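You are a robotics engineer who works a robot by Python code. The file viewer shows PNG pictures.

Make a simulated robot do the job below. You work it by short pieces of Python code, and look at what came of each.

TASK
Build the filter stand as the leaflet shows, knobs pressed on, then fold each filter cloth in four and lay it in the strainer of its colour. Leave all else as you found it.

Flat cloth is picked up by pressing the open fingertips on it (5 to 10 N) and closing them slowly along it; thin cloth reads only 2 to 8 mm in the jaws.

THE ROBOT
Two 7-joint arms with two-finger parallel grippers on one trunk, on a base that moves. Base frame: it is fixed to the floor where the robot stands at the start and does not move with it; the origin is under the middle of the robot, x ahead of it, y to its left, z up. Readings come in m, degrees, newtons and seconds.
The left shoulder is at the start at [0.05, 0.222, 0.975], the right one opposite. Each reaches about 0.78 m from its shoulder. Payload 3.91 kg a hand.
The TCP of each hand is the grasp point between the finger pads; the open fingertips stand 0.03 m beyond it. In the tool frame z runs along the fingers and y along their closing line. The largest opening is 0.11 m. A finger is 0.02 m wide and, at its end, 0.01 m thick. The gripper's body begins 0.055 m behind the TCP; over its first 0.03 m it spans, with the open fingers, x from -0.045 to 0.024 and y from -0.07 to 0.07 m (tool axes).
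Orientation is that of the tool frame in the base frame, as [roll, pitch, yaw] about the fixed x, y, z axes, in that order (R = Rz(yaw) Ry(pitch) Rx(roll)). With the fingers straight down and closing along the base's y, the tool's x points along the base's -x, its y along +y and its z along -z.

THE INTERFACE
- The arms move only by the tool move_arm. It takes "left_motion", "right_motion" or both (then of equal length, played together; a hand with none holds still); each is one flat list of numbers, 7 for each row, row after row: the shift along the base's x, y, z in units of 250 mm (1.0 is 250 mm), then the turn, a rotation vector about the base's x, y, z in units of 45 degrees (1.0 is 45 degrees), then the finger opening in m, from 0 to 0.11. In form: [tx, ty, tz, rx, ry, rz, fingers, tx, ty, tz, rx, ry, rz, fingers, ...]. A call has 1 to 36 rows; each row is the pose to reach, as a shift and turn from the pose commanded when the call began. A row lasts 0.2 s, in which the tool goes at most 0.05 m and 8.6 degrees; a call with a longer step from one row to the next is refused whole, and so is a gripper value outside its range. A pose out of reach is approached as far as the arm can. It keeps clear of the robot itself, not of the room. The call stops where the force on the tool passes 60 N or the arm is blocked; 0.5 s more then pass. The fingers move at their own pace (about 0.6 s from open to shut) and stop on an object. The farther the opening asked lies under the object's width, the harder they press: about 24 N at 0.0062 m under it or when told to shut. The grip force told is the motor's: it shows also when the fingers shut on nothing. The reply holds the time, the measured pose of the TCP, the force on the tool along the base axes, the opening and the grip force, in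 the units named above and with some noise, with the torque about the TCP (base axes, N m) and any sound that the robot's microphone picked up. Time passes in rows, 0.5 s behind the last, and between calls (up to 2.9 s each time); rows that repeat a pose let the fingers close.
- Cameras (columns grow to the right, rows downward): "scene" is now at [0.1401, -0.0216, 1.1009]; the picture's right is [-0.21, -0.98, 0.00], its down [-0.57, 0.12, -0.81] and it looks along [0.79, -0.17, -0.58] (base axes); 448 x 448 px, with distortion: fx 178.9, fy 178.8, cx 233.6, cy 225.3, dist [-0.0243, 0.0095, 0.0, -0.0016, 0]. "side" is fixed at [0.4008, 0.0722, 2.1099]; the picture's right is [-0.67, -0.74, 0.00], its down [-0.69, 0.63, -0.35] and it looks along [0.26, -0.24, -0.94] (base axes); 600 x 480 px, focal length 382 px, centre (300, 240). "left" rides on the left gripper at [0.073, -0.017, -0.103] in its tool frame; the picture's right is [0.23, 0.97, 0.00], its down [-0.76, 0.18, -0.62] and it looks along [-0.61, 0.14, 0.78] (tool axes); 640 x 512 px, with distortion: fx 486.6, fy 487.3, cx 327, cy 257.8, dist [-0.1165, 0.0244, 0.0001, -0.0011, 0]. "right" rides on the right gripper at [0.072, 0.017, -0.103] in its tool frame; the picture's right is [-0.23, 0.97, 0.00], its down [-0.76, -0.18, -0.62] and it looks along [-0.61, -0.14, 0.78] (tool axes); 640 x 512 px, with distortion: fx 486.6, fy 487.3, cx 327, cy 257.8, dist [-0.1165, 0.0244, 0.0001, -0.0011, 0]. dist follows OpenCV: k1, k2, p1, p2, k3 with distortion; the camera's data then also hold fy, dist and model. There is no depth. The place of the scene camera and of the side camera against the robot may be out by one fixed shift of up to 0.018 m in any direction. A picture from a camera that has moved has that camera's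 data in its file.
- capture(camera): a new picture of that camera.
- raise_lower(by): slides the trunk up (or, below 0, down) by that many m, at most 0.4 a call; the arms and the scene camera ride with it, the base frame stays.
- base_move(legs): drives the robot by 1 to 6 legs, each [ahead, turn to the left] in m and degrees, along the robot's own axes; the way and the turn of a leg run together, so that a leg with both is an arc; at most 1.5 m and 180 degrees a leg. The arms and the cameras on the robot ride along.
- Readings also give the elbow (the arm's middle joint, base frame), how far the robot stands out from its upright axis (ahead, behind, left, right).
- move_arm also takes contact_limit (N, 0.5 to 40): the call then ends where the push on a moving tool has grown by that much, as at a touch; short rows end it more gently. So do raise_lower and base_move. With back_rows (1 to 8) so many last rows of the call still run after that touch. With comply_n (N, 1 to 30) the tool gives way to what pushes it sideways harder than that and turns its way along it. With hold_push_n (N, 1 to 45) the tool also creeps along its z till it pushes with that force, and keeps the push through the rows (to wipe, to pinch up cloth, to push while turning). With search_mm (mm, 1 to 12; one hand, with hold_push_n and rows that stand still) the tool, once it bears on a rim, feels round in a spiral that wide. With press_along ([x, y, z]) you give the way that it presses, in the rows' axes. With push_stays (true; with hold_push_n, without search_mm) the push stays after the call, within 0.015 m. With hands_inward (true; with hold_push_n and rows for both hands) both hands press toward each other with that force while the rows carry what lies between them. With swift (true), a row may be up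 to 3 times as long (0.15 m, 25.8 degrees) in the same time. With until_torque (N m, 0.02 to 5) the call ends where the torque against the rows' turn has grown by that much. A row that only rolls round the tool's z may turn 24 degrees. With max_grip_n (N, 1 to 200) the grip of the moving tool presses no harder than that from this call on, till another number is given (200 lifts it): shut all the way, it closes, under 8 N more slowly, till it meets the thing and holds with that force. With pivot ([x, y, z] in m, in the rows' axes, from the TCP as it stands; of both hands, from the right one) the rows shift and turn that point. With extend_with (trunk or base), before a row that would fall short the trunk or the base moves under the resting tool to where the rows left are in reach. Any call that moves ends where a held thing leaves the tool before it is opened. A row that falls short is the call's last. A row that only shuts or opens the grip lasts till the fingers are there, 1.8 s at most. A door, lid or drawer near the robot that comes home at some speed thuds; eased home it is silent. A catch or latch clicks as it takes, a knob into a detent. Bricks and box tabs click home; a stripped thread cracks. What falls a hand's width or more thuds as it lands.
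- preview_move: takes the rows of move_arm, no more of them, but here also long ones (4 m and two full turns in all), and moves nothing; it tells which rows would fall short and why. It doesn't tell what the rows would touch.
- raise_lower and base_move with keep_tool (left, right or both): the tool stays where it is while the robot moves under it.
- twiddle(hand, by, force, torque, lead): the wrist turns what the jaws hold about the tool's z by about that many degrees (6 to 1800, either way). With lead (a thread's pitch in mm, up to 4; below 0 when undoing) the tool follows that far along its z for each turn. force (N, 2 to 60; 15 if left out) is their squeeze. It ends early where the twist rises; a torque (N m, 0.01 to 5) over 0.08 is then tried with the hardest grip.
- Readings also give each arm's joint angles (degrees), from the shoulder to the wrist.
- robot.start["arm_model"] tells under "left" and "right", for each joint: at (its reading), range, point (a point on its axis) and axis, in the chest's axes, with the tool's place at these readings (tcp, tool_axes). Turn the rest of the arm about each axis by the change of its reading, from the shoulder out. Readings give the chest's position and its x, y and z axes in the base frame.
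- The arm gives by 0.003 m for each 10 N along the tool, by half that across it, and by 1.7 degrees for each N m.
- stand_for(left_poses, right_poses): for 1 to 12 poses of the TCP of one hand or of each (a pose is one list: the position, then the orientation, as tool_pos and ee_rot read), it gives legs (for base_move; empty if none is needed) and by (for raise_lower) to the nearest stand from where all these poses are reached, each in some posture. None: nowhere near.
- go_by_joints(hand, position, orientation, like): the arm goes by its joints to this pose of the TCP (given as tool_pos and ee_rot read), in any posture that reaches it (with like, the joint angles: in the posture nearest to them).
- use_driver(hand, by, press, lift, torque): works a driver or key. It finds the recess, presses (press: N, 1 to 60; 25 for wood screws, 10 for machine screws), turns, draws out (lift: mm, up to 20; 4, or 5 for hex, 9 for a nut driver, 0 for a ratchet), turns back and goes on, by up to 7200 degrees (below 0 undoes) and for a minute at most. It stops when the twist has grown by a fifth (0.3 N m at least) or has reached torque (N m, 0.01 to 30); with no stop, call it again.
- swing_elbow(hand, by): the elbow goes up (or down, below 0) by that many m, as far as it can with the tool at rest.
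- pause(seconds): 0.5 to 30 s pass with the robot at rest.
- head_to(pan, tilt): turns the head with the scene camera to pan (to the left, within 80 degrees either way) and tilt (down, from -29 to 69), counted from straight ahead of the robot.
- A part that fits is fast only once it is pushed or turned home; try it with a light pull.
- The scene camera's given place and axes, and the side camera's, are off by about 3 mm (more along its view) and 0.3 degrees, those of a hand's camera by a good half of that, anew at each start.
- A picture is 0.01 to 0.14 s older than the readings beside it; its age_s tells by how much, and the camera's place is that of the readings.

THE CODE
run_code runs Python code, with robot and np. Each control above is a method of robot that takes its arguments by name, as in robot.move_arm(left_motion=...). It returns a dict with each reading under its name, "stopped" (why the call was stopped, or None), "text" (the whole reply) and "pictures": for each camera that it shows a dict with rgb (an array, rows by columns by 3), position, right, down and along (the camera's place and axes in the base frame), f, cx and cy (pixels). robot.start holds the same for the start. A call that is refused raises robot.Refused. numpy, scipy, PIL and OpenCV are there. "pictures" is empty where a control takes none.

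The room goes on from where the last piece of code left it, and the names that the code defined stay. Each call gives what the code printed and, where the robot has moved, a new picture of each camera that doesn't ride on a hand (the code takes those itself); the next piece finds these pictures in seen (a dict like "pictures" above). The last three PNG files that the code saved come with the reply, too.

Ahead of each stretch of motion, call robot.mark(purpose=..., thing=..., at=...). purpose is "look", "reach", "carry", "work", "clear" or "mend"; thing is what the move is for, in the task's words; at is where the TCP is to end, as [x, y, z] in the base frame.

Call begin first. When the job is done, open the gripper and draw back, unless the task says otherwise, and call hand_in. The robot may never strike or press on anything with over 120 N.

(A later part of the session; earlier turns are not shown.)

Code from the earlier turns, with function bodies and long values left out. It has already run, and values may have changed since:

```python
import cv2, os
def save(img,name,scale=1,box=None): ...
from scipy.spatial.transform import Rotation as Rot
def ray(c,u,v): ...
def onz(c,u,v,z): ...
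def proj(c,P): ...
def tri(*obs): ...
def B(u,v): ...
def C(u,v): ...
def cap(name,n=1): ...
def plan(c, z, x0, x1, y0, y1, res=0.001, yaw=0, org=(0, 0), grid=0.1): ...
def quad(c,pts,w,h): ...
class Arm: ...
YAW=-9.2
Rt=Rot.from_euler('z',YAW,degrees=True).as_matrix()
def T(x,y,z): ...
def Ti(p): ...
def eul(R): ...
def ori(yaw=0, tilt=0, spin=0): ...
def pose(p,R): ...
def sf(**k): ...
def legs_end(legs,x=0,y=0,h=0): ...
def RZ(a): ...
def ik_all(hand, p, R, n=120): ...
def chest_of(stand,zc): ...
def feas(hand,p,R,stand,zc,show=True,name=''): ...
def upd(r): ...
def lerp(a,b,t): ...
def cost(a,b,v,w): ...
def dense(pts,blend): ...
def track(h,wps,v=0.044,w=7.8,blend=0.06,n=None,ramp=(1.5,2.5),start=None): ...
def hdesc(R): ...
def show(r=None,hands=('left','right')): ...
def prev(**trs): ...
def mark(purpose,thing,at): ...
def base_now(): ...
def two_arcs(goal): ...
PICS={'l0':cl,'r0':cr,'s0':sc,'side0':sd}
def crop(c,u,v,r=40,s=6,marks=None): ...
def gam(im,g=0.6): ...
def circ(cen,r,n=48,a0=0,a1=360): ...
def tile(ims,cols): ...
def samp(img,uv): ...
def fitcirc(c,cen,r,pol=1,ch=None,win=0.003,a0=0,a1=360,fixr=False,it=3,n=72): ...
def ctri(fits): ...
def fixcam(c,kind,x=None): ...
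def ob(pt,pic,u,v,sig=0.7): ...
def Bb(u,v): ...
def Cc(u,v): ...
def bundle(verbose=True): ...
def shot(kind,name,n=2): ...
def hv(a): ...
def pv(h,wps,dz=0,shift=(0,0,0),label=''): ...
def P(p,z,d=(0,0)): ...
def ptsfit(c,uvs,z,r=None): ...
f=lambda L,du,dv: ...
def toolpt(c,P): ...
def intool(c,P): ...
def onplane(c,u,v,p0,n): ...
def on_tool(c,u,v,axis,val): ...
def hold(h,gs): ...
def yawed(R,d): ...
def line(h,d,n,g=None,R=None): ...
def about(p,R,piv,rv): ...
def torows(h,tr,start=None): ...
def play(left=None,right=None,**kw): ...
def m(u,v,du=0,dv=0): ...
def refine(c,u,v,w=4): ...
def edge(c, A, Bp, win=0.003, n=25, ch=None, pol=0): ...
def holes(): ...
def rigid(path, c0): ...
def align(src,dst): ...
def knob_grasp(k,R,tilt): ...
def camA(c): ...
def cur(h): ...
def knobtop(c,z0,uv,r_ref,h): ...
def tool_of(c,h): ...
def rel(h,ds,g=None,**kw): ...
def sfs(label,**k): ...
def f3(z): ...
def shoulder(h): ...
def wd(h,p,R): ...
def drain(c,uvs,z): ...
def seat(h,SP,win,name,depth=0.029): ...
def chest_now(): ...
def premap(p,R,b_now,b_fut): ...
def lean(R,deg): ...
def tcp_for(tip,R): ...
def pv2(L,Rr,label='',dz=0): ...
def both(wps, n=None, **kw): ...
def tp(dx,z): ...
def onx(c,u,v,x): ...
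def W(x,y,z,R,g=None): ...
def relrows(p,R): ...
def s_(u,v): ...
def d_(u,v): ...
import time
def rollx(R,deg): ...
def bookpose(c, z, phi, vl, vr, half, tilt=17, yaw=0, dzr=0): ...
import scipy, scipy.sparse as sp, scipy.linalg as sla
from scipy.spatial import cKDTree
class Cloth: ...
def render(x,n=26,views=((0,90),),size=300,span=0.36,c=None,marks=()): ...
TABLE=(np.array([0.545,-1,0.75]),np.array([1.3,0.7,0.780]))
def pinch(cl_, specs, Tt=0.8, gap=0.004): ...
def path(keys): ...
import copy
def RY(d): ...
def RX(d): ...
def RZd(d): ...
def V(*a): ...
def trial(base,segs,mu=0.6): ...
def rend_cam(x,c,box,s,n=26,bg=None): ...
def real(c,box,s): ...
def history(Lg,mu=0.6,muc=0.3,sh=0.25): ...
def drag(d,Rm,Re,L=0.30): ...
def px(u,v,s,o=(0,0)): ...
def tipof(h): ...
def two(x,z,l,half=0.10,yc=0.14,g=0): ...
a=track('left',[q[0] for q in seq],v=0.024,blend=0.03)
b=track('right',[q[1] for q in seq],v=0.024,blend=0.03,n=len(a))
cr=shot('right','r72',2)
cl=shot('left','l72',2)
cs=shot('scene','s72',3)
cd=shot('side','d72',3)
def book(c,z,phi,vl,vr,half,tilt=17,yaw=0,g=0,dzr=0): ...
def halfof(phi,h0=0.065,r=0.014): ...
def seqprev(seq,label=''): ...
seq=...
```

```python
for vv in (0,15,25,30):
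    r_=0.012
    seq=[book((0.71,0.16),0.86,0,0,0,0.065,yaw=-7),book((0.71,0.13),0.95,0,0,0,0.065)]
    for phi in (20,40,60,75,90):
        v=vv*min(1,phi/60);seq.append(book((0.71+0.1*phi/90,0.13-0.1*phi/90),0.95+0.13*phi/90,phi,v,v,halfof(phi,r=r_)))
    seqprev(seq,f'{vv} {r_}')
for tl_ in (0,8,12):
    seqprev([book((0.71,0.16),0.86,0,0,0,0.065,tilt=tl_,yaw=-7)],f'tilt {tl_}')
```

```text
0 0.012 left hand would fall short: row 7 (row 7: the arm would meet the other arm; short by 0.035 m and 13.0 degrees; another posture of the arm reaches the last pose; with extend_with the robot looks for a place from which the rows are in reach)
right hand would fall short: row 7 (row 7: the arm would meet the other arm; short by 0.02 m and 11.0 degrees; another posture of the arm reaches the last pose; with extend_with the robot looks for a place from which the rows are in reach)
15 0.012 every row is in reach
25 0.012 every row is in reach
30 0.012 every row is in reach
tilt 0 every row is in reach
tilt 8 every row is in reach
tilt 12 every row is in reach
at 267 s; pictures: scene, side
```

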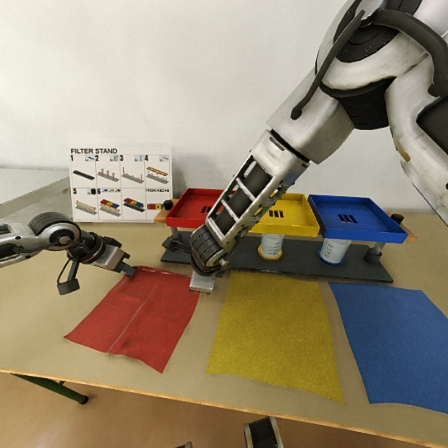

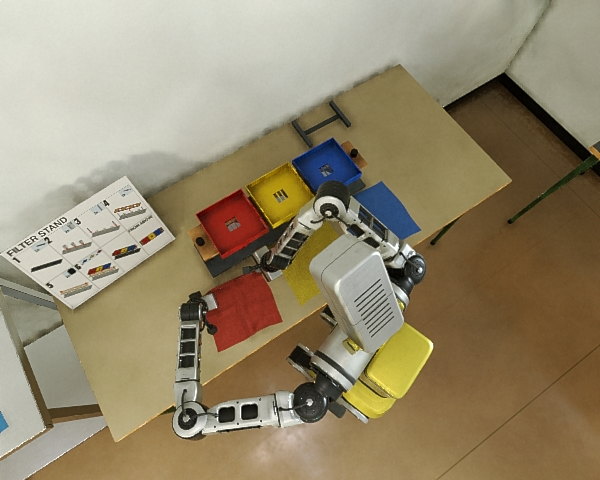

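```python
def handboxes(h,g=0.003):
    cy=-0.017 if h=='left' else 0.017
    bx=[]
    for s in (1,-1):
        bx.append(((-0.01,s*g/2,0.008),(0.01,s*(g/2+0.011),0.03)))
        bx.append(((-0.011,s*g/2,-0.055),(0.011,s*(g/2+0.02),0.008)))
    bx.append(((-0.024,-0.07,-0.085),(0.024,0.07,-0.055)))
    bx.append(((-0.024,-0.066,-0.105),(0.024,0.066,-0.085)))
    bx.append(((-0.05,-0.025,-0.105),(-0.024,0.025,-0.055)))
    bx.append(((-0.043,-0.043,-0.235),(0.043,0.043,-0.105)))
    bx.append(((0.058,cy-0.018,-0.135),(0.102,cy+0.02,-0.092)))
    return [(np.minimum(a,b),np.maximum(a,b)) for a,b in bx]
def boxpts(lo,hi,st=0.008):
    ax=[np.linspace(lo[i],hi[i],max(2,int(np.ceil((hi[i]-lo[i])/st))+1)) for i in range(3)]
    G=np.stack(np.meshgrid(*ax,indexing='ij'),-1).reshape(-1,3);return G[((G==lo)|(G==hi)).any(1)]
def drawhand(c,h,pose,g,box,s):
    im=real(c,box,s).copy();p,R=pose[:2]
    for lo,hi in handboxes(h,g):
        cs_=np.array([[x,y,z] for x in (lo[0],hi[0]) for y in (lo[1],hi[1]) for z in (lo[2],hi[2])]);uv=((proj(c,p+cs_@R.T)-box[:2]+0.5)*s).astype(int)
        for i in range(8):
            for k in (1,2,4):
                if not i&k: cv2.line(im,tuple(int(t) for t in uv[i]),tuple(int(t) for t in uv[i|k]),(0,255,0),1)
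    return im
save(np.hstack([drawhand(PICS['s70'],'right',PICS['r70']['tool'],0.002,(110,170,310,300),4.5)]),'a.png')
save(np.hstack([drawhand(PICS['s58'],'left',PICS['l58']['tool'],0.009,(0,20,190,260),3.2),drawhand(PICS['s71'],'right',PICS['r71']['tool'],0.002,(50,0,240,240),3.2)]),'b.png')
```

```text
at 267 s; pictures: a.png, b.png
```

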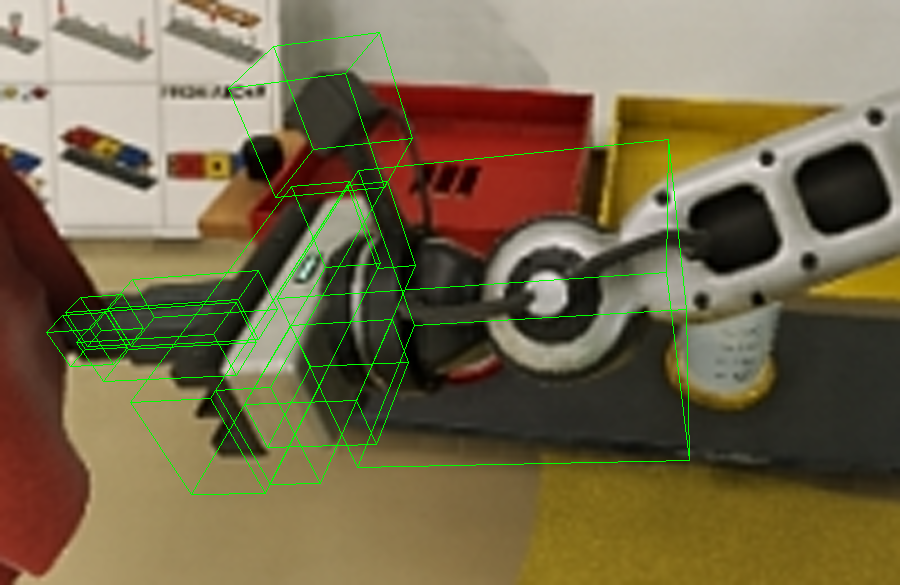

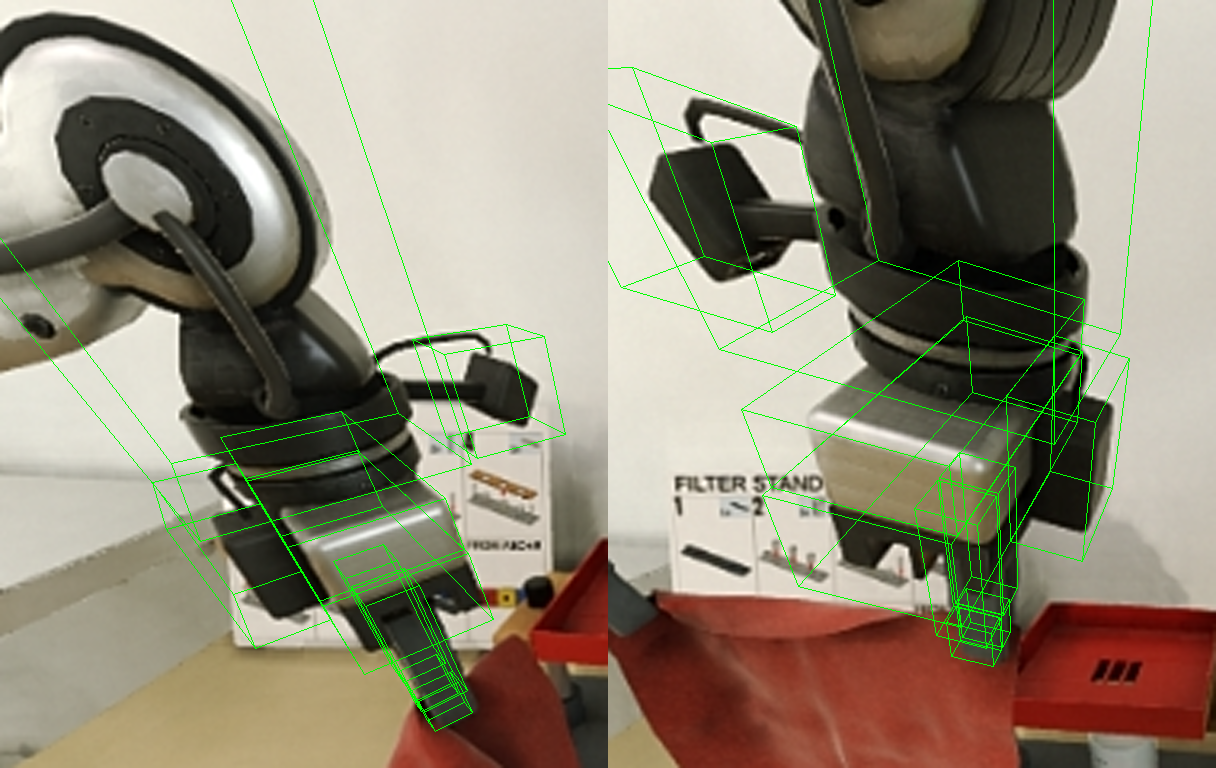

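```python
HP={}
def handpts(h,g):
    k=(h,round(float(g),3))
    if k not in HP: HP[k]=np.vstack([boxpts(lo,hi) for lo,hi in handboxes(h,g)])
    return HP[k]
def boxdist(X,lo,hi): return np.linalg.norm(np.maximum(np.maximum(lo-X,X-hi),0),axis=1).min()
def hh(L,Rr):
    X=(L[0]+handpts('left',max(L[2],0.003))@L[1].T-Rr[0])@Rr[1]
    return min(boxdist(X,lo,hi) for lo,hi in handboxes('right',max(Rr[2],0.003)))
def traywalls(yc,xc=0.914):
    o=0.088;i=0.085
    return [(V(xc-o,yc-o,0.925),V(xc+o,yc+o,0.938)),(V(xc-o,yc-o,0.93),V(xc-i,yc+o,0.963)),(V(xc+i,yc-o,0.93),V(xc+o,yc+o,0.963)),(V(xc-o,yc-o,0.93),V(xc+o,yc-i,0.963)),(V(xc-o,yc+i,0.93),V(xc+o,yc+o,0.963))]
ENV=traywalls(0.033)+traywalls(-0.157)+traywalls(-0.347)+[(V(0.845,-0.50,0.92),V(0.985,0.19,0.935)),(V(0.90,0.139,0.78),V(0.928,0.167,0.958)),(V(0.90,-0.481,0.78),V(0.928,-0.453,0.958)),(V(0.839,-0.50,0.77),V(0.99,0.187,0.794)),(V(0.88,-0.38,0.78),V(0.95,0.07,0.89))]
def he(h,q):
    X=(q[0]+handpts(h,max(q[2],0.003))@q[1].T)@Rt
    return min(boxdist(X,lo,hi) for lo,hi in ENV),X[:,2].min()-0.779
def check(a,b):
    n=max(len(a),len(b));a=list(a)+[a[-1]]*(n-len(a));b=list(b)+[b[-1]]*(n-len(b))
    d=np.array([[hh(x,y),*he('left',x),*he('right',y)] for x,y in zip(a,b)])
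    print('min hand-hand, L-stand, L-table, R-stand, R-table',d.min(0).round(4),'rows',d.argmin(0));return d
pL,RL=cur('left');pR,RR=cur('right')
a0=[(pL,RL,0.013),(pL+T(0.002,0.001,0),RL,0.024),(pL+T(0.012,0.007,0),RL,0.024),(pL+T(0.028,0.018,0.001),RL,0.024),(pL+T(0.042,0.03,0.005),RL,0.024),(pL+T(0.045,0.04,0.025),RL,0.024)]
b0=[(pR,RR,0.013),(pR+T(0.001,0,0.002),RR,0.022),(pR+T(0.007,0,0.003),RR,0.022),(pR+T(0.010,-0.001,0.008),RR,0.022),(pR+T(0.005,-0.004,0.024),RR,0.022),(pR+T(-0.008,-0.008,0.042),RR,0.022)]
hv_=book((0.70,0.16),0.875,0,0,0,0.105,yaw=-7,g=0.04)
a1=track('left',[W(0.78,0.29,0.87,lean(rollx(ori(-160,0,180),-10),12),0.04),hv_[0]],start=a0[-1],ramp=(0.5,2.5),blend=0.03)
b1=track('right',[hv_[1]],start=b0[-1],ramp=(0.5,2.5),n=len(a1))
check(a0+a1,b0+b1);prev(left=a0+a1,right=b0+b1)
```

```text
min hand-hand, L-stand, L-table, R-stand, R-table [0.0836 0.0532 0.0099 0.002  0.0066] rows [17  5  1  4  0]
PREVIEW {'left': 21, 'right': 21} left hand would fall short: row 5, 6 (row 5: joint 7 at its end (1 is at the shoulder); short by 0.005 m and 0.0 degrees; another posture of the arm reaches the last pose; with extend_with the robot looks for a place from which the rows are in reach)
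at 267 s; pictures: scene, side
```

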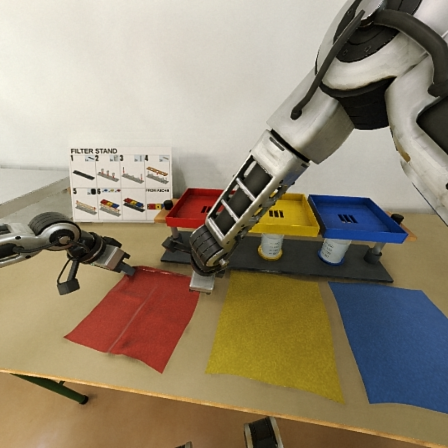

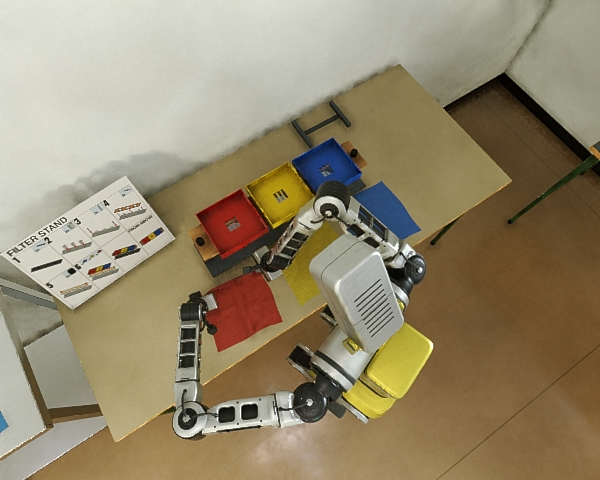

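```python
tl,tr_=tipof('left'),tipof('right')
a0=[W(*(tl+d),yawed(RL,y),g) for d,y,g in ((V(0,0,0),0,0.013),(V(0.002,0.001,0),1,0.024),(V(0.012,0.007,-0.001),4,0.024),(V(0.028,0.018,-0.001),8,0.024),(V(0.042,0.03,0.003),13,0.024),(V(0.045,0.04,0.025),19,0.024))]
b0=[W(*(tr_+d),lean(RR,l),g) for d,l,g in ((V(0,0,0),0,0.013),(V(0.001,0,0.002),1,0.022),(V(0.007,0,0.003),4,0.022),(V(0.012,-0.001,0.008),7,0.022),(V(0.004,-0.004,0.022),7,0.022),(V(-0.012,-0.008,0.04),5,0.022))]
a1=track('left',[W(0.78,0.29,0.87,lean(rollx(ori(-150,0,180),-10),12),0.04),hv_[0]],start=a0[-1],ramp=(0.5,2.5),blend=0.03)
b1=track('right',[hv_[1]],start=b0[-1],ramp=(0.5,2.5),n=len(a1))
d=check(a0+a1,b0+b1);r=prev(left=a0+a1,right=b0+b1)
if 'every row' in r['text'] and d[:,3].min()>0.008:
    mark('mend','red filter cloth',b1[-1][0])
    play(left=a0+a1,right=b0+b1)
    cr=shot('right','r73',2); cl=shot('left','l73',2); cs=shot('scene','s73',4); cd=shot('side','d73',4)
    save(np.hstack([plan(c,0.781,0.54,0.89,-0.02,0.35,0.0006,yaw=YAW,grid=0.05) for c in (cl,cr)]),'a.png')
    save(np.hstack([plan(c,0.781,0.54,0.89,-0.02,0.35,0.0006,yaw=YAW,grid=0.05) for c in (cs,cd)]),'b.png')
```

```text
min hand-hand, L-stand, L-table, R-stand, R-table [0.0847 0.0369 0.0089 0.013  0.0066] rows [15  5  2  3  0]
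PREVIEW {'left': 19, 'right': 19} every row is in reach
  > left joints allow a turn about the tool's z of: [90.0, -270.0]
  > right joints allow a turn about the tool's z of: [200.0, -200.0]
t=271.4 left T [0.7143 0.2744 0.9032] z[-0.039 -0.295 -0.955] y[-0.993  0.121  0.003] F [ 0.5 -1.   0.8] M [0.34 0.11 0.01] w 0.0391 gf 0.1 
     q [95.3, 51.5, -95.7, 87.6, -69.6, 85.9, -80.9] el [0.442 0.395 1.091]
t=271.4 right T [0.6865 0.0453 0.9034] z[ 0.04   0.285 -0.958] y[ 0.993 -0.119  0.007] F [ 1.2 -0.6  1. ] M [0.03 0.01 0.11] w 0.0398 gf 0.0 
     q [119.7, 13.6, -117.5, 112.6, -77.1, 47.6, 27.4] el [ 0.731 -0.265  1.212]
at 271 s; pictures: scene, side, a.png, b.png
```

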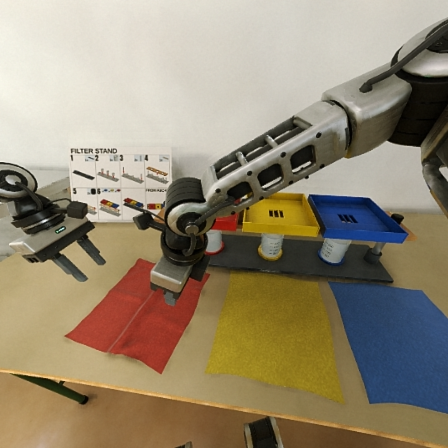

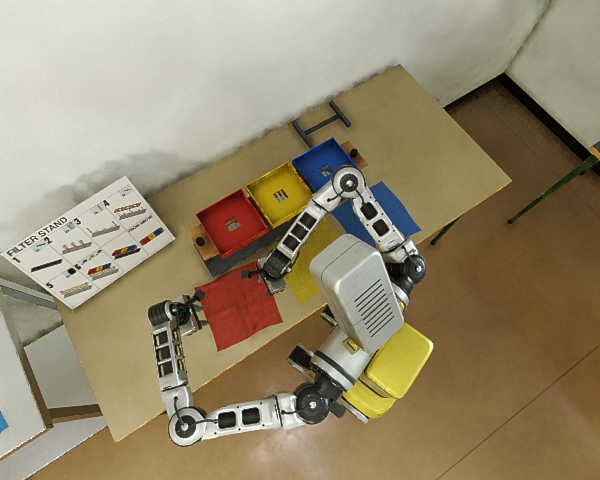

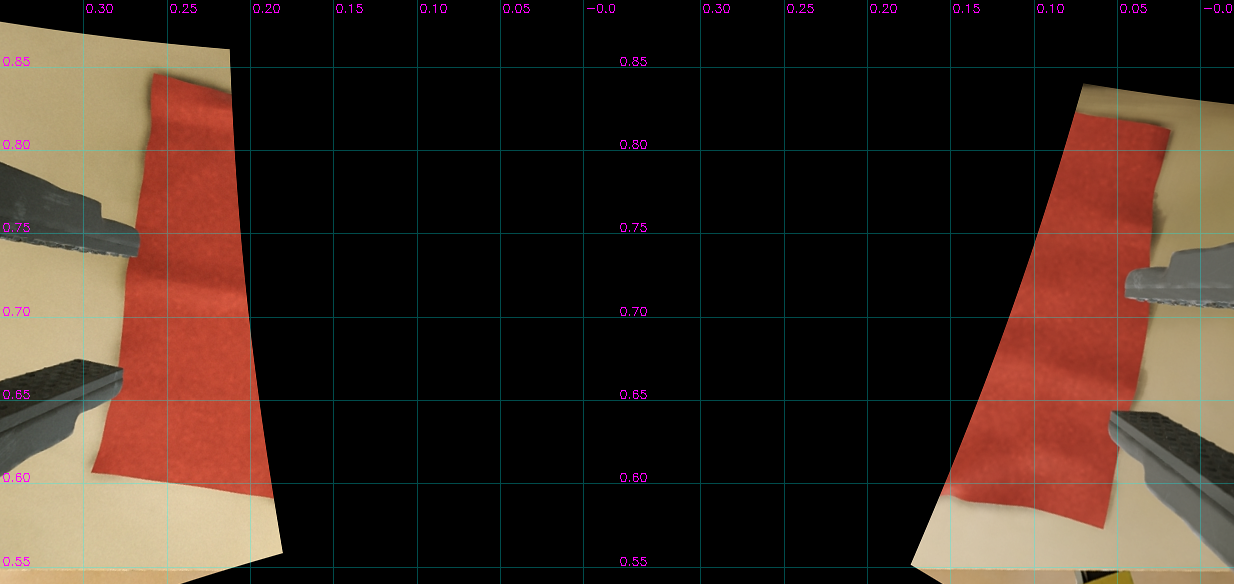

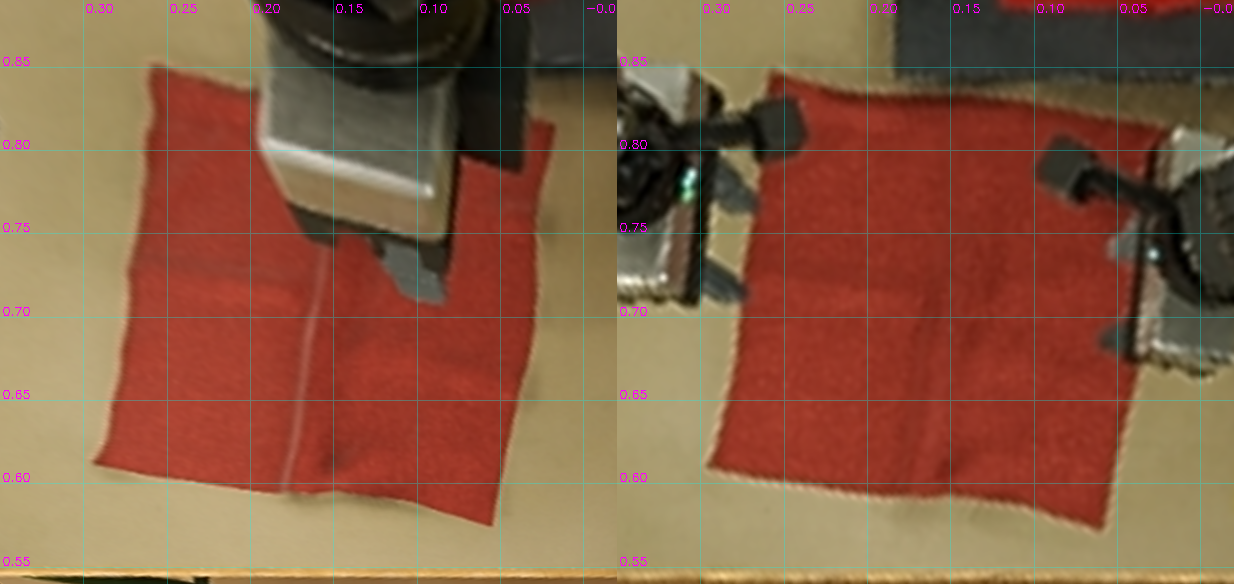

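```python
def simpose(q):  # robot pose -> table frame pose about the tip
    return (Ti(q[0]+0.03*q[1][:,2]),Rt.T@q[1])
def simpath(seq):
    return path({'L':[simpose(q[0]) for q in seq],'R':[simpose(q[1]) for q in seq]})
def bookstart(Lg=0.016,mu=0.6,muc=0.4,soft=False,h0=0.065):
    c=Cloth(Lg,mu=mu,muc=muc);c.x+=[0.70,0.14,0.78];c.boxes=[TABLE]+traywalls(0.033)+traywalls(-0.157)
    pinch(c,{'L':(0,h0+0.005,0,0.031),'R':(0,-h0-0.005,0,0.031)},0.3)
    q=book((0.70,0.14),0.783,0,0,0,h0)
    for k,j in (('L',0),('R',1)):
        ids=c.cl[k][0]
        if soft: ids=ids[(np.abs(c.uv[ids,0])>0.01)]
        c.grab(k,ids,simpose(q[j]))
    return c,q
def closing(c0,c1,z0,z1,vv=36,r=0.014,h0=0.065,n=8):
    out=[]
    for k in range(n+1):
        s=k/n;phi=90*s;v=vv*min(1,phi/65);out.append(book(V(*c0)*(1-s)+V(*c1)*s,z0+(z1-z0)*s,phi,v,v,halfof(phi,h0,r)))
    return out
ims=[];BK={}
for Lg,soft in ((0.016,False),(0.016,True),(0.021,False)):
    c,q=bookstart(Lg,soft=soft)
    c.run(0.9,simpath([q,book((0.70,0.14),0.93,0,0,0,0.065)]));c.run(0.3);h1=c.x.copy()
    c.run(1.6,simpath(closing((0.70,0.14),(0.74,0.0),0.93,1.09)));c.run(0.5);BK[Lg,soft]=c
    ims.append(np.hstack([render(h1,views=((20,25),),size=240,span=0.3)]+[render(c.x,views=(v_,),size=240,span=0.22) for v_ in ((0,10),(90,5),(0,90),(0,-90))]))
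save(np.vstack(ims),'a.png')
seq=closing((0.70,0.14),(0.74,0.0),0.93,1.09);d=check([q[0] for q in seq],[q[1] for q in seq]);print(d[:,0].round(3))
```

```text
min hand-hand, L-stand, L-table, R-stand, R-table [0.002  0.1006 0.1481 0.0696 0.1481] rows [8 3 0 0 0]
[0.006 0.012 0.029 0.057 0.062 0.054 0.04  0.025 0.002]
at 271 s; pictures: a.png
```

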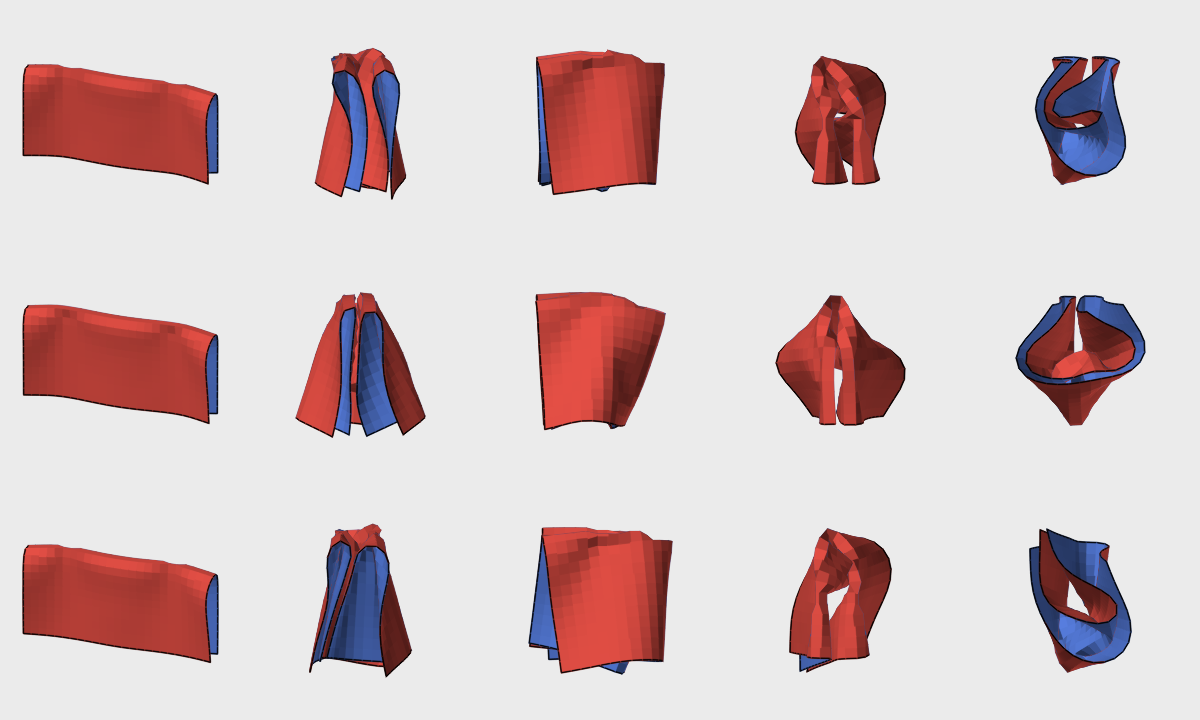

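```python
def metric(c):
    X=c.x.reshape(26,26,3);Q=np.stack([X,X[::-1],X[:,::-1],X[::-1,::-1]])[:,:13,:13,:2]
    dev=np.linalg.norm(Q-Q.mean(0),axis=-1);co=Q[:,0,0]
    return 'dev %.4f corners %.3f size %s top %.3f'%(dev.mean(),max(np.linalg.norm(p-q) for p in co for q in co),(c.x.max(0)-c.x.min(0))[:2].round(3),c.x[:,2].max()-0.938)
def traymark(yc): return [[V(0.829,yc-0.085,0.938),V(0.999,yc-0.085,0.938),V(0.999,yc+0.085,0.938),V(0.829,yc+0.085,0.938)]]
def layin(base,y0,zs=1.045,y1=0.04,z1=0.958,xc=0.915,vv=36,r=0.014,follow=0.025):
    c=copy.deepcopy(base);yc=0.033
    q0=book((0.74,0.0),1.09,90,vv,vv,0.014);q1=book((xc,yc+y0),1.085,90,vv,vv,r)
    c.run(0.8,simpath([q0,q1]))
    q2=book((xc,yc+y0+0.01),zs,90,vv,vv,r);q3=book((xc,yc+y1),z1,90,vv,vv,r)
    q23=book((xc,yc+(y0+0.01+y1)/2),(zs+z1)/2-0.005,90,vv,vv,r)
    c.run(1.6,simpath([q1,q2,q23,q3]));h=c.x.copy()
    del c.cl['L'];c.run(0.2)
    q4=book((xc,yc+y1+follow),z1,90,vv,10,r)
    c.run(0.6,simpath([q3,q4]));c.cl={};c.run(0.5);return c,h
t0=time.time();cols_=[]
for y0 in (-0.06,-0.11,-0.15):
    row=[]
    for k,b_ in BK.items():
        c,h=layin(b_,y0);print(y0,k,metric(c));row.append(np.hstack([render(c.x,views=((0,90),),size=230,span=0.22,c=(0.914,0.033,0.94),marks=traymark(0.033)),render(c.x,views=((30,30),),size=230,span=0.22,c=(0.914,0.033,0.94),marks=traymark(0.033))]))
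    cols_.append(np.vstack(row))
save(np.hstack(cols_),'a.png');print(time.time()-t0)
```

```text
-0.06 (0.016, False) dev 0.0244 corners 0.104 size [0.159 0.163] top 0.057
-0.06 (0.016, True) dev 0.0309 corners 0.161 size [0.144 0.145] top 0.074
-0.06 (0.021, False) dev 0.0260 corners 0.099 size [0.174 0.173] top 0.038
-0.11 (0.016, False) dev 0.0180 corners 0.068 size [0.169 0.155] top 0.031
-0.11 (0.016, True) dev 0.0162 corners 0.079 size [0.166 0.138] top 0.041
-0.11 (0.021, False) dev 0.0242 corners 0.106 size [0.17  0.161] top 0.052
-0.15 (0.016, False) dev 0.0177 corners 0.074 size [0.173 0.147] top 0.035
-0.15 (0.016, True) dev 0.0172 corners 0.071 size [0.168 0.148] top 0.034
-0.15 (0.021, False) dev 0.0194 corners 0.087 size [0.166 0.158] top 0.043
67.56451869010925
at 271 s; pictures: a.png
```

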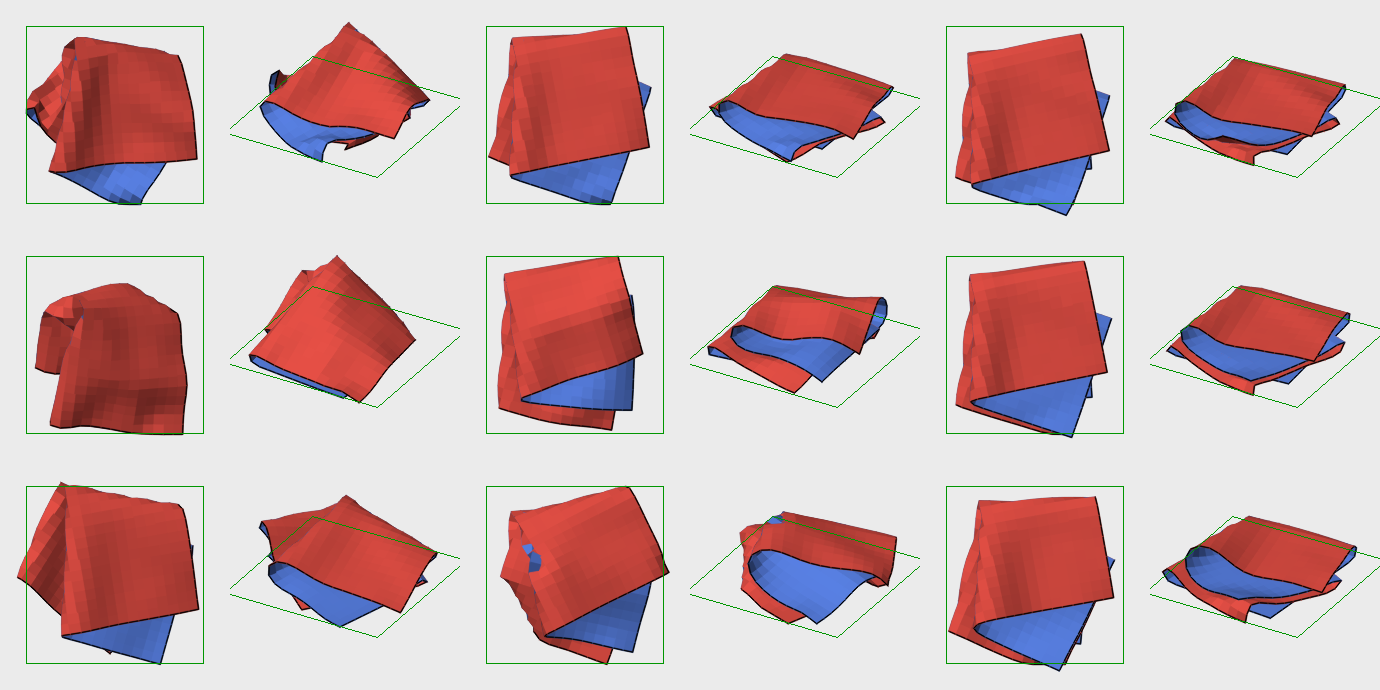

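```python
class Cloth2(Cloth):
    th=0.003
    def run(s,Tt,poses=None,rec=0):
        N=int(Tt/s.dt);dt=s.dt;x=s.x;v=s.v;im=1/s.m[:,None];idx=s.idx;n=s.n
        q=np.stack([idx[:-1,:-1].ravel(),idx[1:,:-1].ravel(),idx[1:,1:].ravel(),idx[:-1,1:].ravel()],1);quv=s.uv[q].mean(1);K=8
        for it in range(N):
            if it%K==0:
                xq=x[q];ce=xq.mean(1);eu=(xq[:,1]+xq[:,2]-xq[:,0]-xq[:,3])/2;ev=(xq[:,3]+xq[:,2]-xq[:,0]-xq[:,1])/2;nr=np.cross(eu,ev);nr/=np.linalg.norm(nr,axis=1)[:,None]+1e-12
                Dm=cKDTree(x).sparse_distance_matrix(cKDTree(ce),0.0095,output_type='ndarray');i=Dm['i'];j=Dm['j']
                ok=np.abs(s.uv[i]-quv[j]).max(1)>0.012;i=i[ok];j=j[ok];r=x[i]-ce[j]
                a=(r*eu[j]).sum(1)/((eu[j]**2).sum(1)+1e-9);b=(r*ev[j]).sum(1)/((ev[j]**2).sum(1)+1e-9);dd=(r*nr[j]).sum(1)
                ok=(np.abs(a)<0.62)&(np.abs(b)<0.62)&(np.abs(dd)<s.th+0.0015);i=i[ok];j=j[ok];a=a[ok].clip(-.5,.5)+.5;b=b[ok].clip(-.5,.5)+.5;nc=len(i)
                if nc:
                    wq=np.c_[(1-a)*(1-b),a*(1-b),a*b,(1-a)*b];Cm=sp.csr_matrix((np.c_[np.ones(nc),-wq].ravel(),np.c_[i,q[j]].ravel(),np.arange(nc+1)*5),shape=(nc,n*n));CT=Cm.T.tocsr()
                    un=nr[j]*np.sign(np.einsum('ij,ij->i',Cm@x,nr[j]))[:,None]
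                if poses is not None:
                    po=poses(min(1,(it+K)/N));vel={}
                    for k,(ids,loc) in s.cl.items():
                        qq=po[k];tg=qq if isinstance(qq,np.ndarray) else qq[0]+loc@qq[1].T
                        vel[k]=(tg-x[ids])/(K*dt)
                else: vel={k:0 for k in s.cl}
                lo_,hi_=x.min(0),x.max(0);near=[bx for bx in s.boxes if (hi_>bx[0]-0.004).all() and (lo_<bx[1]+0.004).all() and ((x>bx[0]-0.004)&(x<bx[1]+0.004)).all(1).any()]
            d=s.D@x;L=np.sqrt(np.einsum('ij,ij->i',d,d));u=d/L[:,None]
            dv=np.einsum('ij,ij->i',s.D@v,u)
            Fo=-(s.DT@(u*(s.k*(L-s.l+dv*1e-4))[:,None]))-s.K@(x+v*4e-4)
            if nc:
                fn=np.maximum(s.th-np.einsum('ij,ij->i',Cm@x,un),0)*60
                w=Cm@v;wn=np.einsum('ij,ij->i',w,un);wt=w-un*wn[:,None];sp_=np.sqrt(np.einsum('ij,ij->i',wt,wt))+1e-9
                ft=np.minimum(s.muc*fn/sp_,0.05)
                Fo+=CT@(un*(fn-0.02*wn*(fn>0))[:,None]-wt*ft[:,None])
            v+=dt*Fo*im;v[:,2]-=9.81*dt;v*=1-s.damp*dt
            for lo,hi in near:
                y=x+v*dt;ins=np.nonzero(((y>lo)&(y<hi)).all(1))[0]
                if len(ins):
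                    dd=np.c_[y[ins]-lo,hi-y[ins]];jj=dd.argmin(1);pen=dd[np.arange(len(ins)),jj];nn=np.zeros((len(ins),3));nn[np.arange(len(ins)),jj%3]=np.where(jj<3,-1,1)
                    dn=np.minimum(pen/dt,1.0);vv=v[ins]+nn*dn[:,None];vt=vv-nn*(vv*nn).sum(1)[:,None];qn=np.linalg.norm(vt,axis=1)+1e-12
                    v[ins]=vv-vt*np.minimum(1,s.mu*dn/qn)[:,None]
            for k,(ids,loc) in s.cl.items(): v[ids]=vel[k]
            x+=v*dt
def simtray(yc,xc=0.914):   # thick walls, so that nodes cannot straddle them
    o=0.096;i=0.084
    return [(V(xc-o,yc-o,0.90),V(xc+o,yc+o,0.939)),(V(xc-o,yc-o,0.92),V(xc-i,yc+o,0.963)),(V(xc+i,yc-o,0.92),V(xc+o,yc+o,0.963)),(V(xc-o,yc-0.106,0.92),V(xc+o,yc-i,0.963)),(V(xc-o,yc+i,0.92),V(xc+o,yc+0.106,0.963))]
def bookstart(Lg=0.016,mu=0.6,muc=0.4,soft=False,h0=0.065,tilt=17):
    c=Cloth2(Lg,mu=mu,muc=muc);c.x+=[0.70,0.14,0.78];c.boxes=[TABLE]+simtray(0.033)+simtray(-0.157)+simtray(0.223)
    pinch(c,{'L':(0,h0+0.005,0,0.031),'R':(0,-h0-0.005,0,0.031)},0.3)
    q=book((0.70,0.14),0.783,0,0,0,h0,tilt=tilt)
    for k,j in (('L',0),('R',1)):
        ids=c.cl[k][0]
        if soft: ids=ids[(np.abs(c.uv[ids,0])>0.01)]
        c.grab(k,ids,simpose(q[j]))
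    return c,q
def views(c,yc=0.033): return np.hstack([render(c.x,views=(v_,),size=230,span=0.23,c=(0.914,yc,0.94),marks=traymark(yc)) for v_ in ((0,90),(30,30))])
t0=time.time();rows=[];BK={};CU={}
for Lg,soft in ((0.013,False),(0.016,True),(0.02,False)):
    c,q=bookstart(Lg,soft=soft)
    c.run(0.9,simpath([q,book((0.70,0.14),0.93,0,0,0,0.065)]));c.run(0.3);CU[Lg,soft]=copy.deepcopy(c)
    c.run(1.6,simpath(closing((0.70,0.14),(0.74,0.0),0.93,1.09)));c.run(0.4);BK[Lg,soft]=c
    c2,h=layin(c,-0.14);print(Lg,soft,metric(c2),time.time()-t0)
    rows.append(np.hstack([render(c.x,views=(v_,),size=230,span=0.22) for v_ in ((0,10),(90,5),(0,-90))]+[views(c2)]))
save(np.vstack(rows),'a.png')
```

```text
0.013 False dev 0.0103 corners 0.038 size [0.135 0.153] top 0.038 14.410247087478638
0.016 True dev 0.0139 corners 0.054 size [0.151 0.147] top 0.030 28.116925954818726
0.02 False dev 0.0165 corners 0.068 size [0.164 0.15 ] top 0.034 42.6823308467865
at 271 s; pictures: a.png
```

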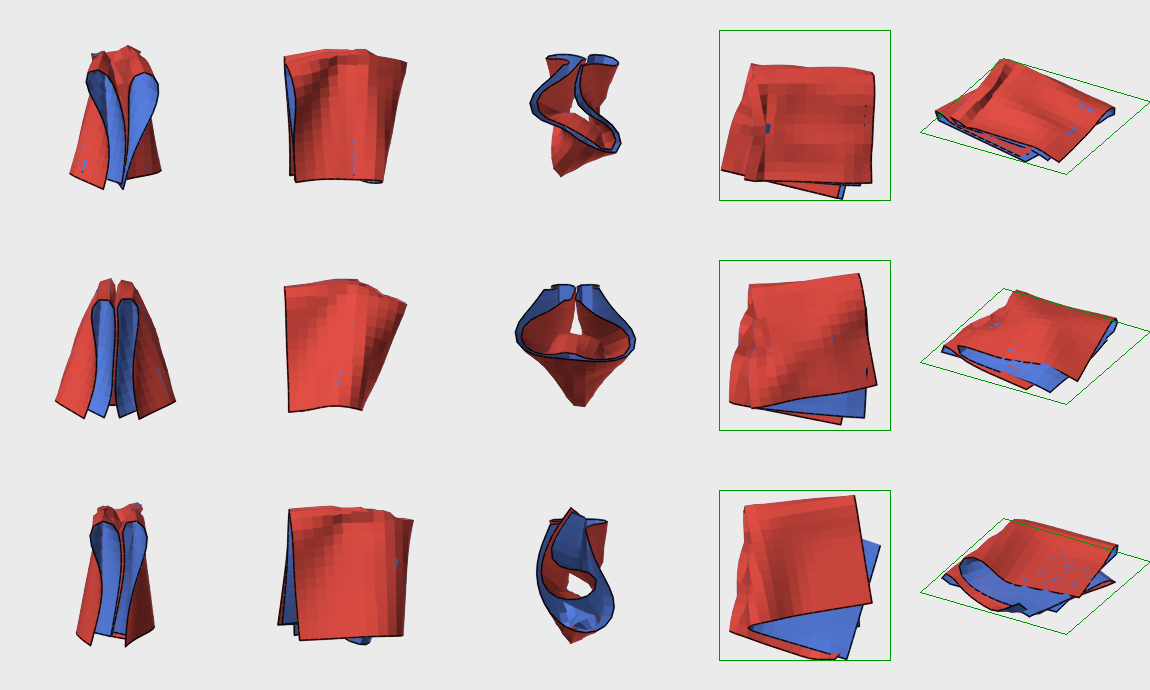

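```python
def curtain(Lg,h0,mu=0.6,muc=0.4,soft=False,tilt=17):
    c,q=bookstart(Lg,mu,muc,soft,h0,tilt)
    c.run(0.9,simpath([q,book((0.70,0.14),0.93,0,0,0,h0,tilt=tilt)]));c.run(0.2);return c
def pageturn(base,h0,tilt,ln=55,hmax=0.85,xe=0.865):
    c=copy.deepcopy(base);yc=0.033;ys=yc+0.055
    def qq(x,z,l): return book((x,ys),z,0,-l,-l,h0,tilt=tilt)
    c.run(0.9,simpath([book((0.70,0.14),0.93,0,0,0,h0,tilt=tilt),qq(0.74,1.09,30),qq(0.975,1.085,45)]));c.run(0.2)
    c.run(1.1,simpath([qq(0.975,1.085,45),qq(0.97,1.04,45),qq(0.91,0.99,ln),qq(xe,0.972,ln)]))
    q=qq(xe,0.972,ln);pL,RL_=simpose(q[0]);pR,RR_=simpose(q[1]);keys=[];h1=c.x.copy()
    Rh=Rt.T@book((xe,ys),0,0,-90,-90,h0,tilt=0)[0][1]; Rrel=Rh.T@(Rt.T@book((xe,ys),0,0,-90,-90,h0,tilt=tilt)[0][1])
    for k in range(13):
        a=180*k/12;be=(90-ln)*np.cos(np.radians(a))
        R=RX(a)@RY(-be)@Rh@Rrel
        keys.append((V(xe,ys+h0*np.cos(np.radians(a)),0.972+hmax*h0*np.sin(np.radians(a))),R))
    del c.cl['R']
    c.run(1.8,path({'L':keys}));h2=c.x.copy();c.cl={};c.run(0.5);return c,h1,h2
t0=time.time();rows=[]
for Lg in (0.013,0.017):
    row=[]
    for h0,tilt in ((0.065,17),(0.10,8)):
        b_=curtain(Lg,h0,tilt=tilt);CU[Lg,h0]=b_
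        c,h1,h2=pageturn(b_,h0,tilt);print(Lg,h0,metric(c),time.time()-t0)
        row+=[render(h1,views=((20,40),),size=230,span=0.33,marks=traymark(0.033)),views(c)]
    rows.append(np.hstack(row))
save(np.vstack(rows),'a.png')
```

```text
0.013 0.065 dev 0.0222 corners 0.157 size [0.134 0.147] top 0.042 12.70519733428955
0.013 0.1 dev 0.0161 corners 0.151 size [0.139 0.14 ] top 0.040 25.338077068328857
0.017 0.065 dev 0.0125 corners 0.042 size [0.135 0.146] top 0.025 38.284947633743286
0.017 0.1 dev 0.0090 corners 0.037 size [0.132 0.145] top 0.022 51.614089012145996
at 271 s; pictures: a.png
```

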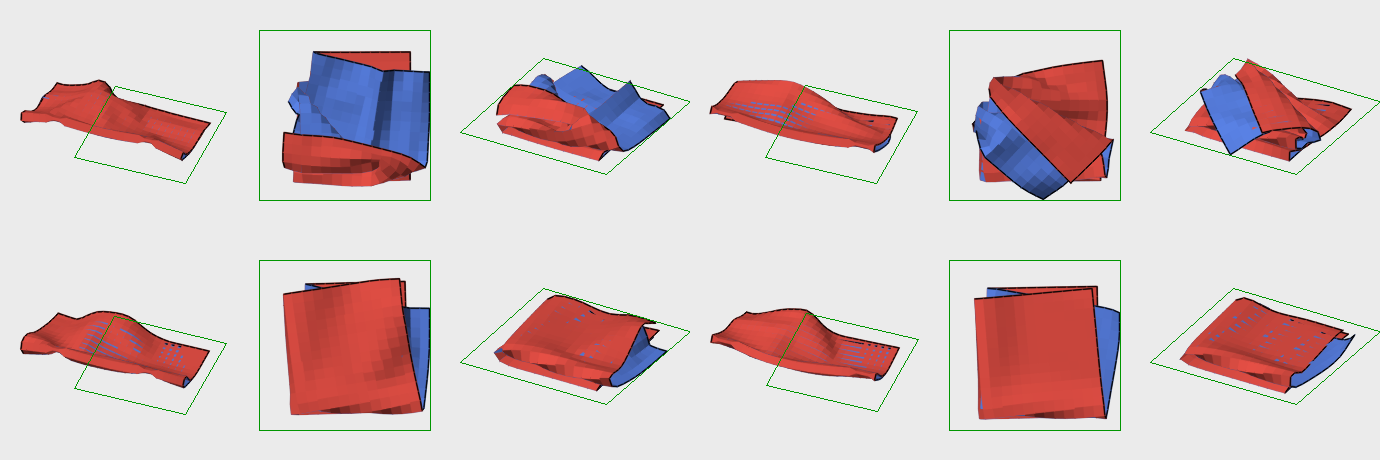

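```python
def bookq(c,z,vl,vr,half,tilt,pitch=0,dx=0,dz=0,dyaw=0):
    q=book(c,z,90,vl,vr,half,tilt=tilt);out=[]
    for j,(p,R,g) in enumerate(q):
        tip=p+0.03*R[:,2]+(T(dx,0,dz) if j==1 else 0)
        R=Rot.from_rotvec(np.radians(pitch)*R[:,1]*np.sign(Ti(R[:,1])[1])).as_matrix()@R   # +: spine goes down
        if j==1: R=yawed(R,dyaw)
        out.append((tcp_for(tip,R),R,g))
    return out
def full(base,h0,tilt,pitch=0,y0=-0.14,y1=0.04,z1=0.958,vv=36,r=0.016,follow=0.028,dx=0,dyaw=0,zs=1.045):
    c=copy.deepcopy(base);yc=0.033;xc=0.915-(h0-0.065)
    seq=closing((0.70,0.14),(0.74,0.0),0.93,1.10,vv,r,h0)
    seq=[book(V(0.70,0.14)+V(0.04,-0.14)*k/8,0.93+0.17*k/8,90*k/8,vv*min(1,90*k/8/65),vv*min(1,90*k/8/65),halfof(90*k/8,h0,r),tilt=tilt) for k in range(9)]
    c.run(1.4,simpath(seq))
    q1=bookq((xc,yc+y0),1.095,vv,vv,r,tilt,pitch);c.run(0.8,simpath([seq[-1],q1]));c.run(0.1);h=c.x.copy()
    q2=bookq((xc,yc+y0+0.01),zs,vv,vv,r,tilt,pitch);q3=bookq((xc,yc+y1),z1,vv,vv,r,tilt,0,dx,0,dyaw)
    q23=bookq((xc,yc+(y0+0.01+y1)/2),(zs+z1)/2-0.005,vv,vv,r,tilt,pitch/2,dx/2,0,dyaw/2)
    c.run(1.5,simpath([q1,q2,q23,q3]))
    del c.cl['L'];c.run(0.1)
    q4=bookq((xc,yc+y1+follow),z1,vv,10,r,tilt,0,dx,0,dyaw)
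    c.run(0.5,simpath([q3,q4]));c.cl={};c.run(0.4);return c,h
t0=time.time();rows=[]
for Lg,soft in ((0.013,True),(0.016,False)):
    row=[]
    for h0,tilt in ((0.05,25),(0.065,17),(0.085,10),(0.10,8)):
        CU[Lg,soft,h0]=b_=curtain(Lg,h0,soft=soft,tilt=tilt)
        c,h=full(b_,h0,tilt);print(Lg,h0,metric(c),round(time.time()-t0))
        row.append(np.vstack([render(h,views=((90,5),),size=230,span=0.23),render(c.x,views=((0,90),),size=230,span=0.23,c=(0.914,0.033,0.94),marks=traymark(0.033))]))
    rows.append(np.hstack(row))
save(np.vstack(rows),'a.png')
```

```text
0.013 0.05 dev 0.0086 corners 0.037 size [0.148 0.141] top 0.019 13
0.013 0.065 dev 0.0079 corners 0.037 size [0.147 0.151] top 0.021 26
0.013 0.085 dev 0.0176 corners 0.072 size [0.144 0.163] top 0.035 40
0.013 0.1 dev 0.0141 corners 0.033 size [0.139 0.143] top 0.060 53
0.016 0.05 dev 0.0096 corners 0.053 size [0.151 0.149] top 0.022 66
0.016 0.065 dev 0.0120 corners 0.064 size [0.151 0.148] top 0.028 79
0.016 0.085 dev 0.0140 corners 0.060 size [0.142 0.154] top 0.041 91
0.016 0.1 dev 0.0148 corners 0.031 size [0.133 0.16 ] top 0.043 105
at 271 s; pictures: a.png
```

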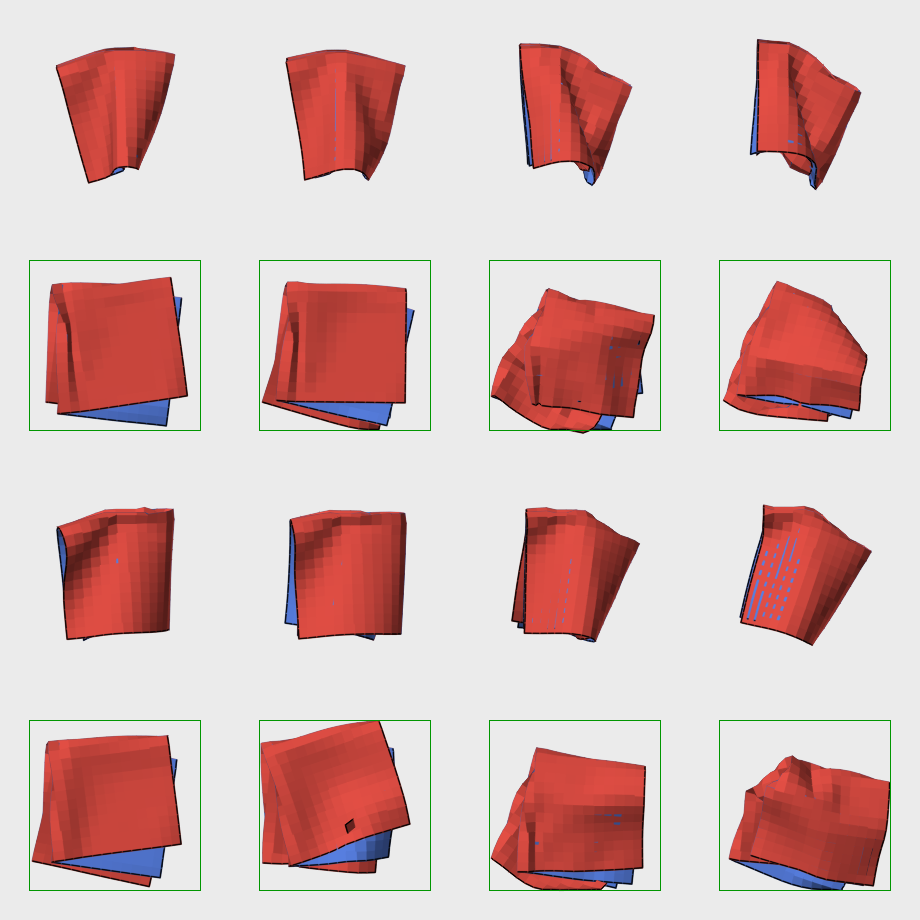

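```python
def upto(base,h0,tilt,y0=-0.14,y1=0.035,z1=0.958,vv=36,r=0.016,zs=1.045):
    c=copy.deepcopy(base);yc=0.033;xc=0.92-(h0-0.065)
    seq=[book(V(0.70,0.14)+V(0.04,-0.14)*k/8,0.93+0.17*k/8,90*k/8,vv*min(1,90*k/8/65),vv*min(1,90*k/8/65),halfof(90*k/8,h0,r),tilt=tilt) for k in range(9)]
    c.run(1.4,simpath(seq))
    q1=bookq((xc,yc+y0),1.095,vv,vv,r,tilt);c.run(0.8,simpath([seq[-1],q1]));c.run(0.1)
    q2=bookq((xc,yc+y0+0.01),zs,vv,vv,r,tilt);q3=bookq((xc,yc+y1),z1,vv,vv,r,tilt)
    q23=bookq((xc,yc+(y0+0.01+y1)/2),(zs+z1)/2-0.005,vv,vv,r,tilt)
    c.run(1.5,simpath([q1,q2,q23,q3]));del c.cl['L'];c.run(0.15);return c,q3,(xc,yc+y1,z1,vv,r,tilt)
def finish(st,follow,dx,dyaw,dz=0,v2=10):
    c=copy.deepcopy(st[0]);xc,y,z1,vv,r,tilt=st[2]
    q4=bookq((xc,y+follow),z1+dz,vv,v2,r,tilt,0,dx,0,dyaw);c.run(0.5,simpath([st[1],q4]));c.cl={};c.run(0.35);return c
t0=time.time();rows=[];UP={}
for Lg,soft in ((0.013,True),(0.016,False),(0.016,True)):
    row=[];h0,tilt=0.055,22
    b_=curtain(Lg,h0,soft=soft,tilt=tilt);UP[Lg,soft]=st=upto(b_,h0,tilt)
    for par in ((0,0,0,0,36),(0.028,0,0),(0.028,0,-15),(0.028,-0.012,-15),(0.035,-0.01,-25),(0.028,-0.01,-15,0,-15)):
        c=finish(st,*par);print(Lg,par,metric(c))
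        row.append(render(c.x,views=((0,90),),size=230,span=0.23,c=(0.914,0.033,0.94),marks=traymark(0.033)))
    rows.append(np.hstack(row))
save(np.vstack(rows),'a.png');print(time.time()-t0)
```

```text
0.013 (0, 0, 0, 0, 36) dev 0.0163 corners 0.073 size [0.136 0.158] top 0.029
0.013 (0.028, 0, 0) dev 0.0106 corners 0.039 size [0.13  0.141] top 0.024
0.013 (0.028, 0, -15) dev 0.0105 corners 0.042 size [0.13  0.146] top 0.024
0.013 (0.028, -0.012, -15) dev 0.0117 corners 0.039 size [0.137 0.147] top 0.024
0.013 (0.035, -0.01, -25) dev 0.0112 corners 0.029 size [0.148 0.136] top 0.032
0.013 (0.028, -0.01, -15, 0, -15) dev 0.0109 corners 0.030 size [0.134 0.141] top 0.029
0.016 (0, 0, 0, 0, 36) dev 0.0210 corners 0.110 size [0.167 0.176] top 0.030
0.016 (0.028, 0, 0) dev 0.0184 corners 0.094 size [0.161 0.168] top 0.031
0.016 (0.028, 0, -15) dev 0.0179 corners 0.092 size [0.159 0.168] top 0.029
0.016 (0.028, -0.012, -15) dev 0.0153 corners 0.081 size [0.161 0.157] top 0.025
0.016 (0.035, -0.01, -25) dev 0.0146 corners 0.070 size [0.153 0.152] top 0.031
0.016 (0.028, -0.01, -15, 0, -15) dev 0.0180 corners 0.086 size [0.157 0.166] top 0.024
0.016 (0, 0, 0, 0, 36) dev 0.0117 corners 0.042 size [0.14  0.156] top 0.029
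0.016 (0.028, 0, 0) dev 0.0113 corners 0.050 size [0.143 0.147] top 0.022
0.016 (0.028, 0, -15) dev 0.0123 corners 0.052 size [0.144 0.142] top 0.022
0.016 (0.028, -0.012, -15) dev 0.0130 corners 0.060 size [0.15  0.146] top 0.022
0.016 (0.035, -0.01, -25) dev 0.0140 corners 0.067 size [0.155 0.141] top 0.023
0.016 (0.028, -0.01, -15, 0, -15) dev 0.0128 corners 0.059 size [0.149 0.146] top 0.022
71.61674666404724
at 271 s; pictures: a.png
```

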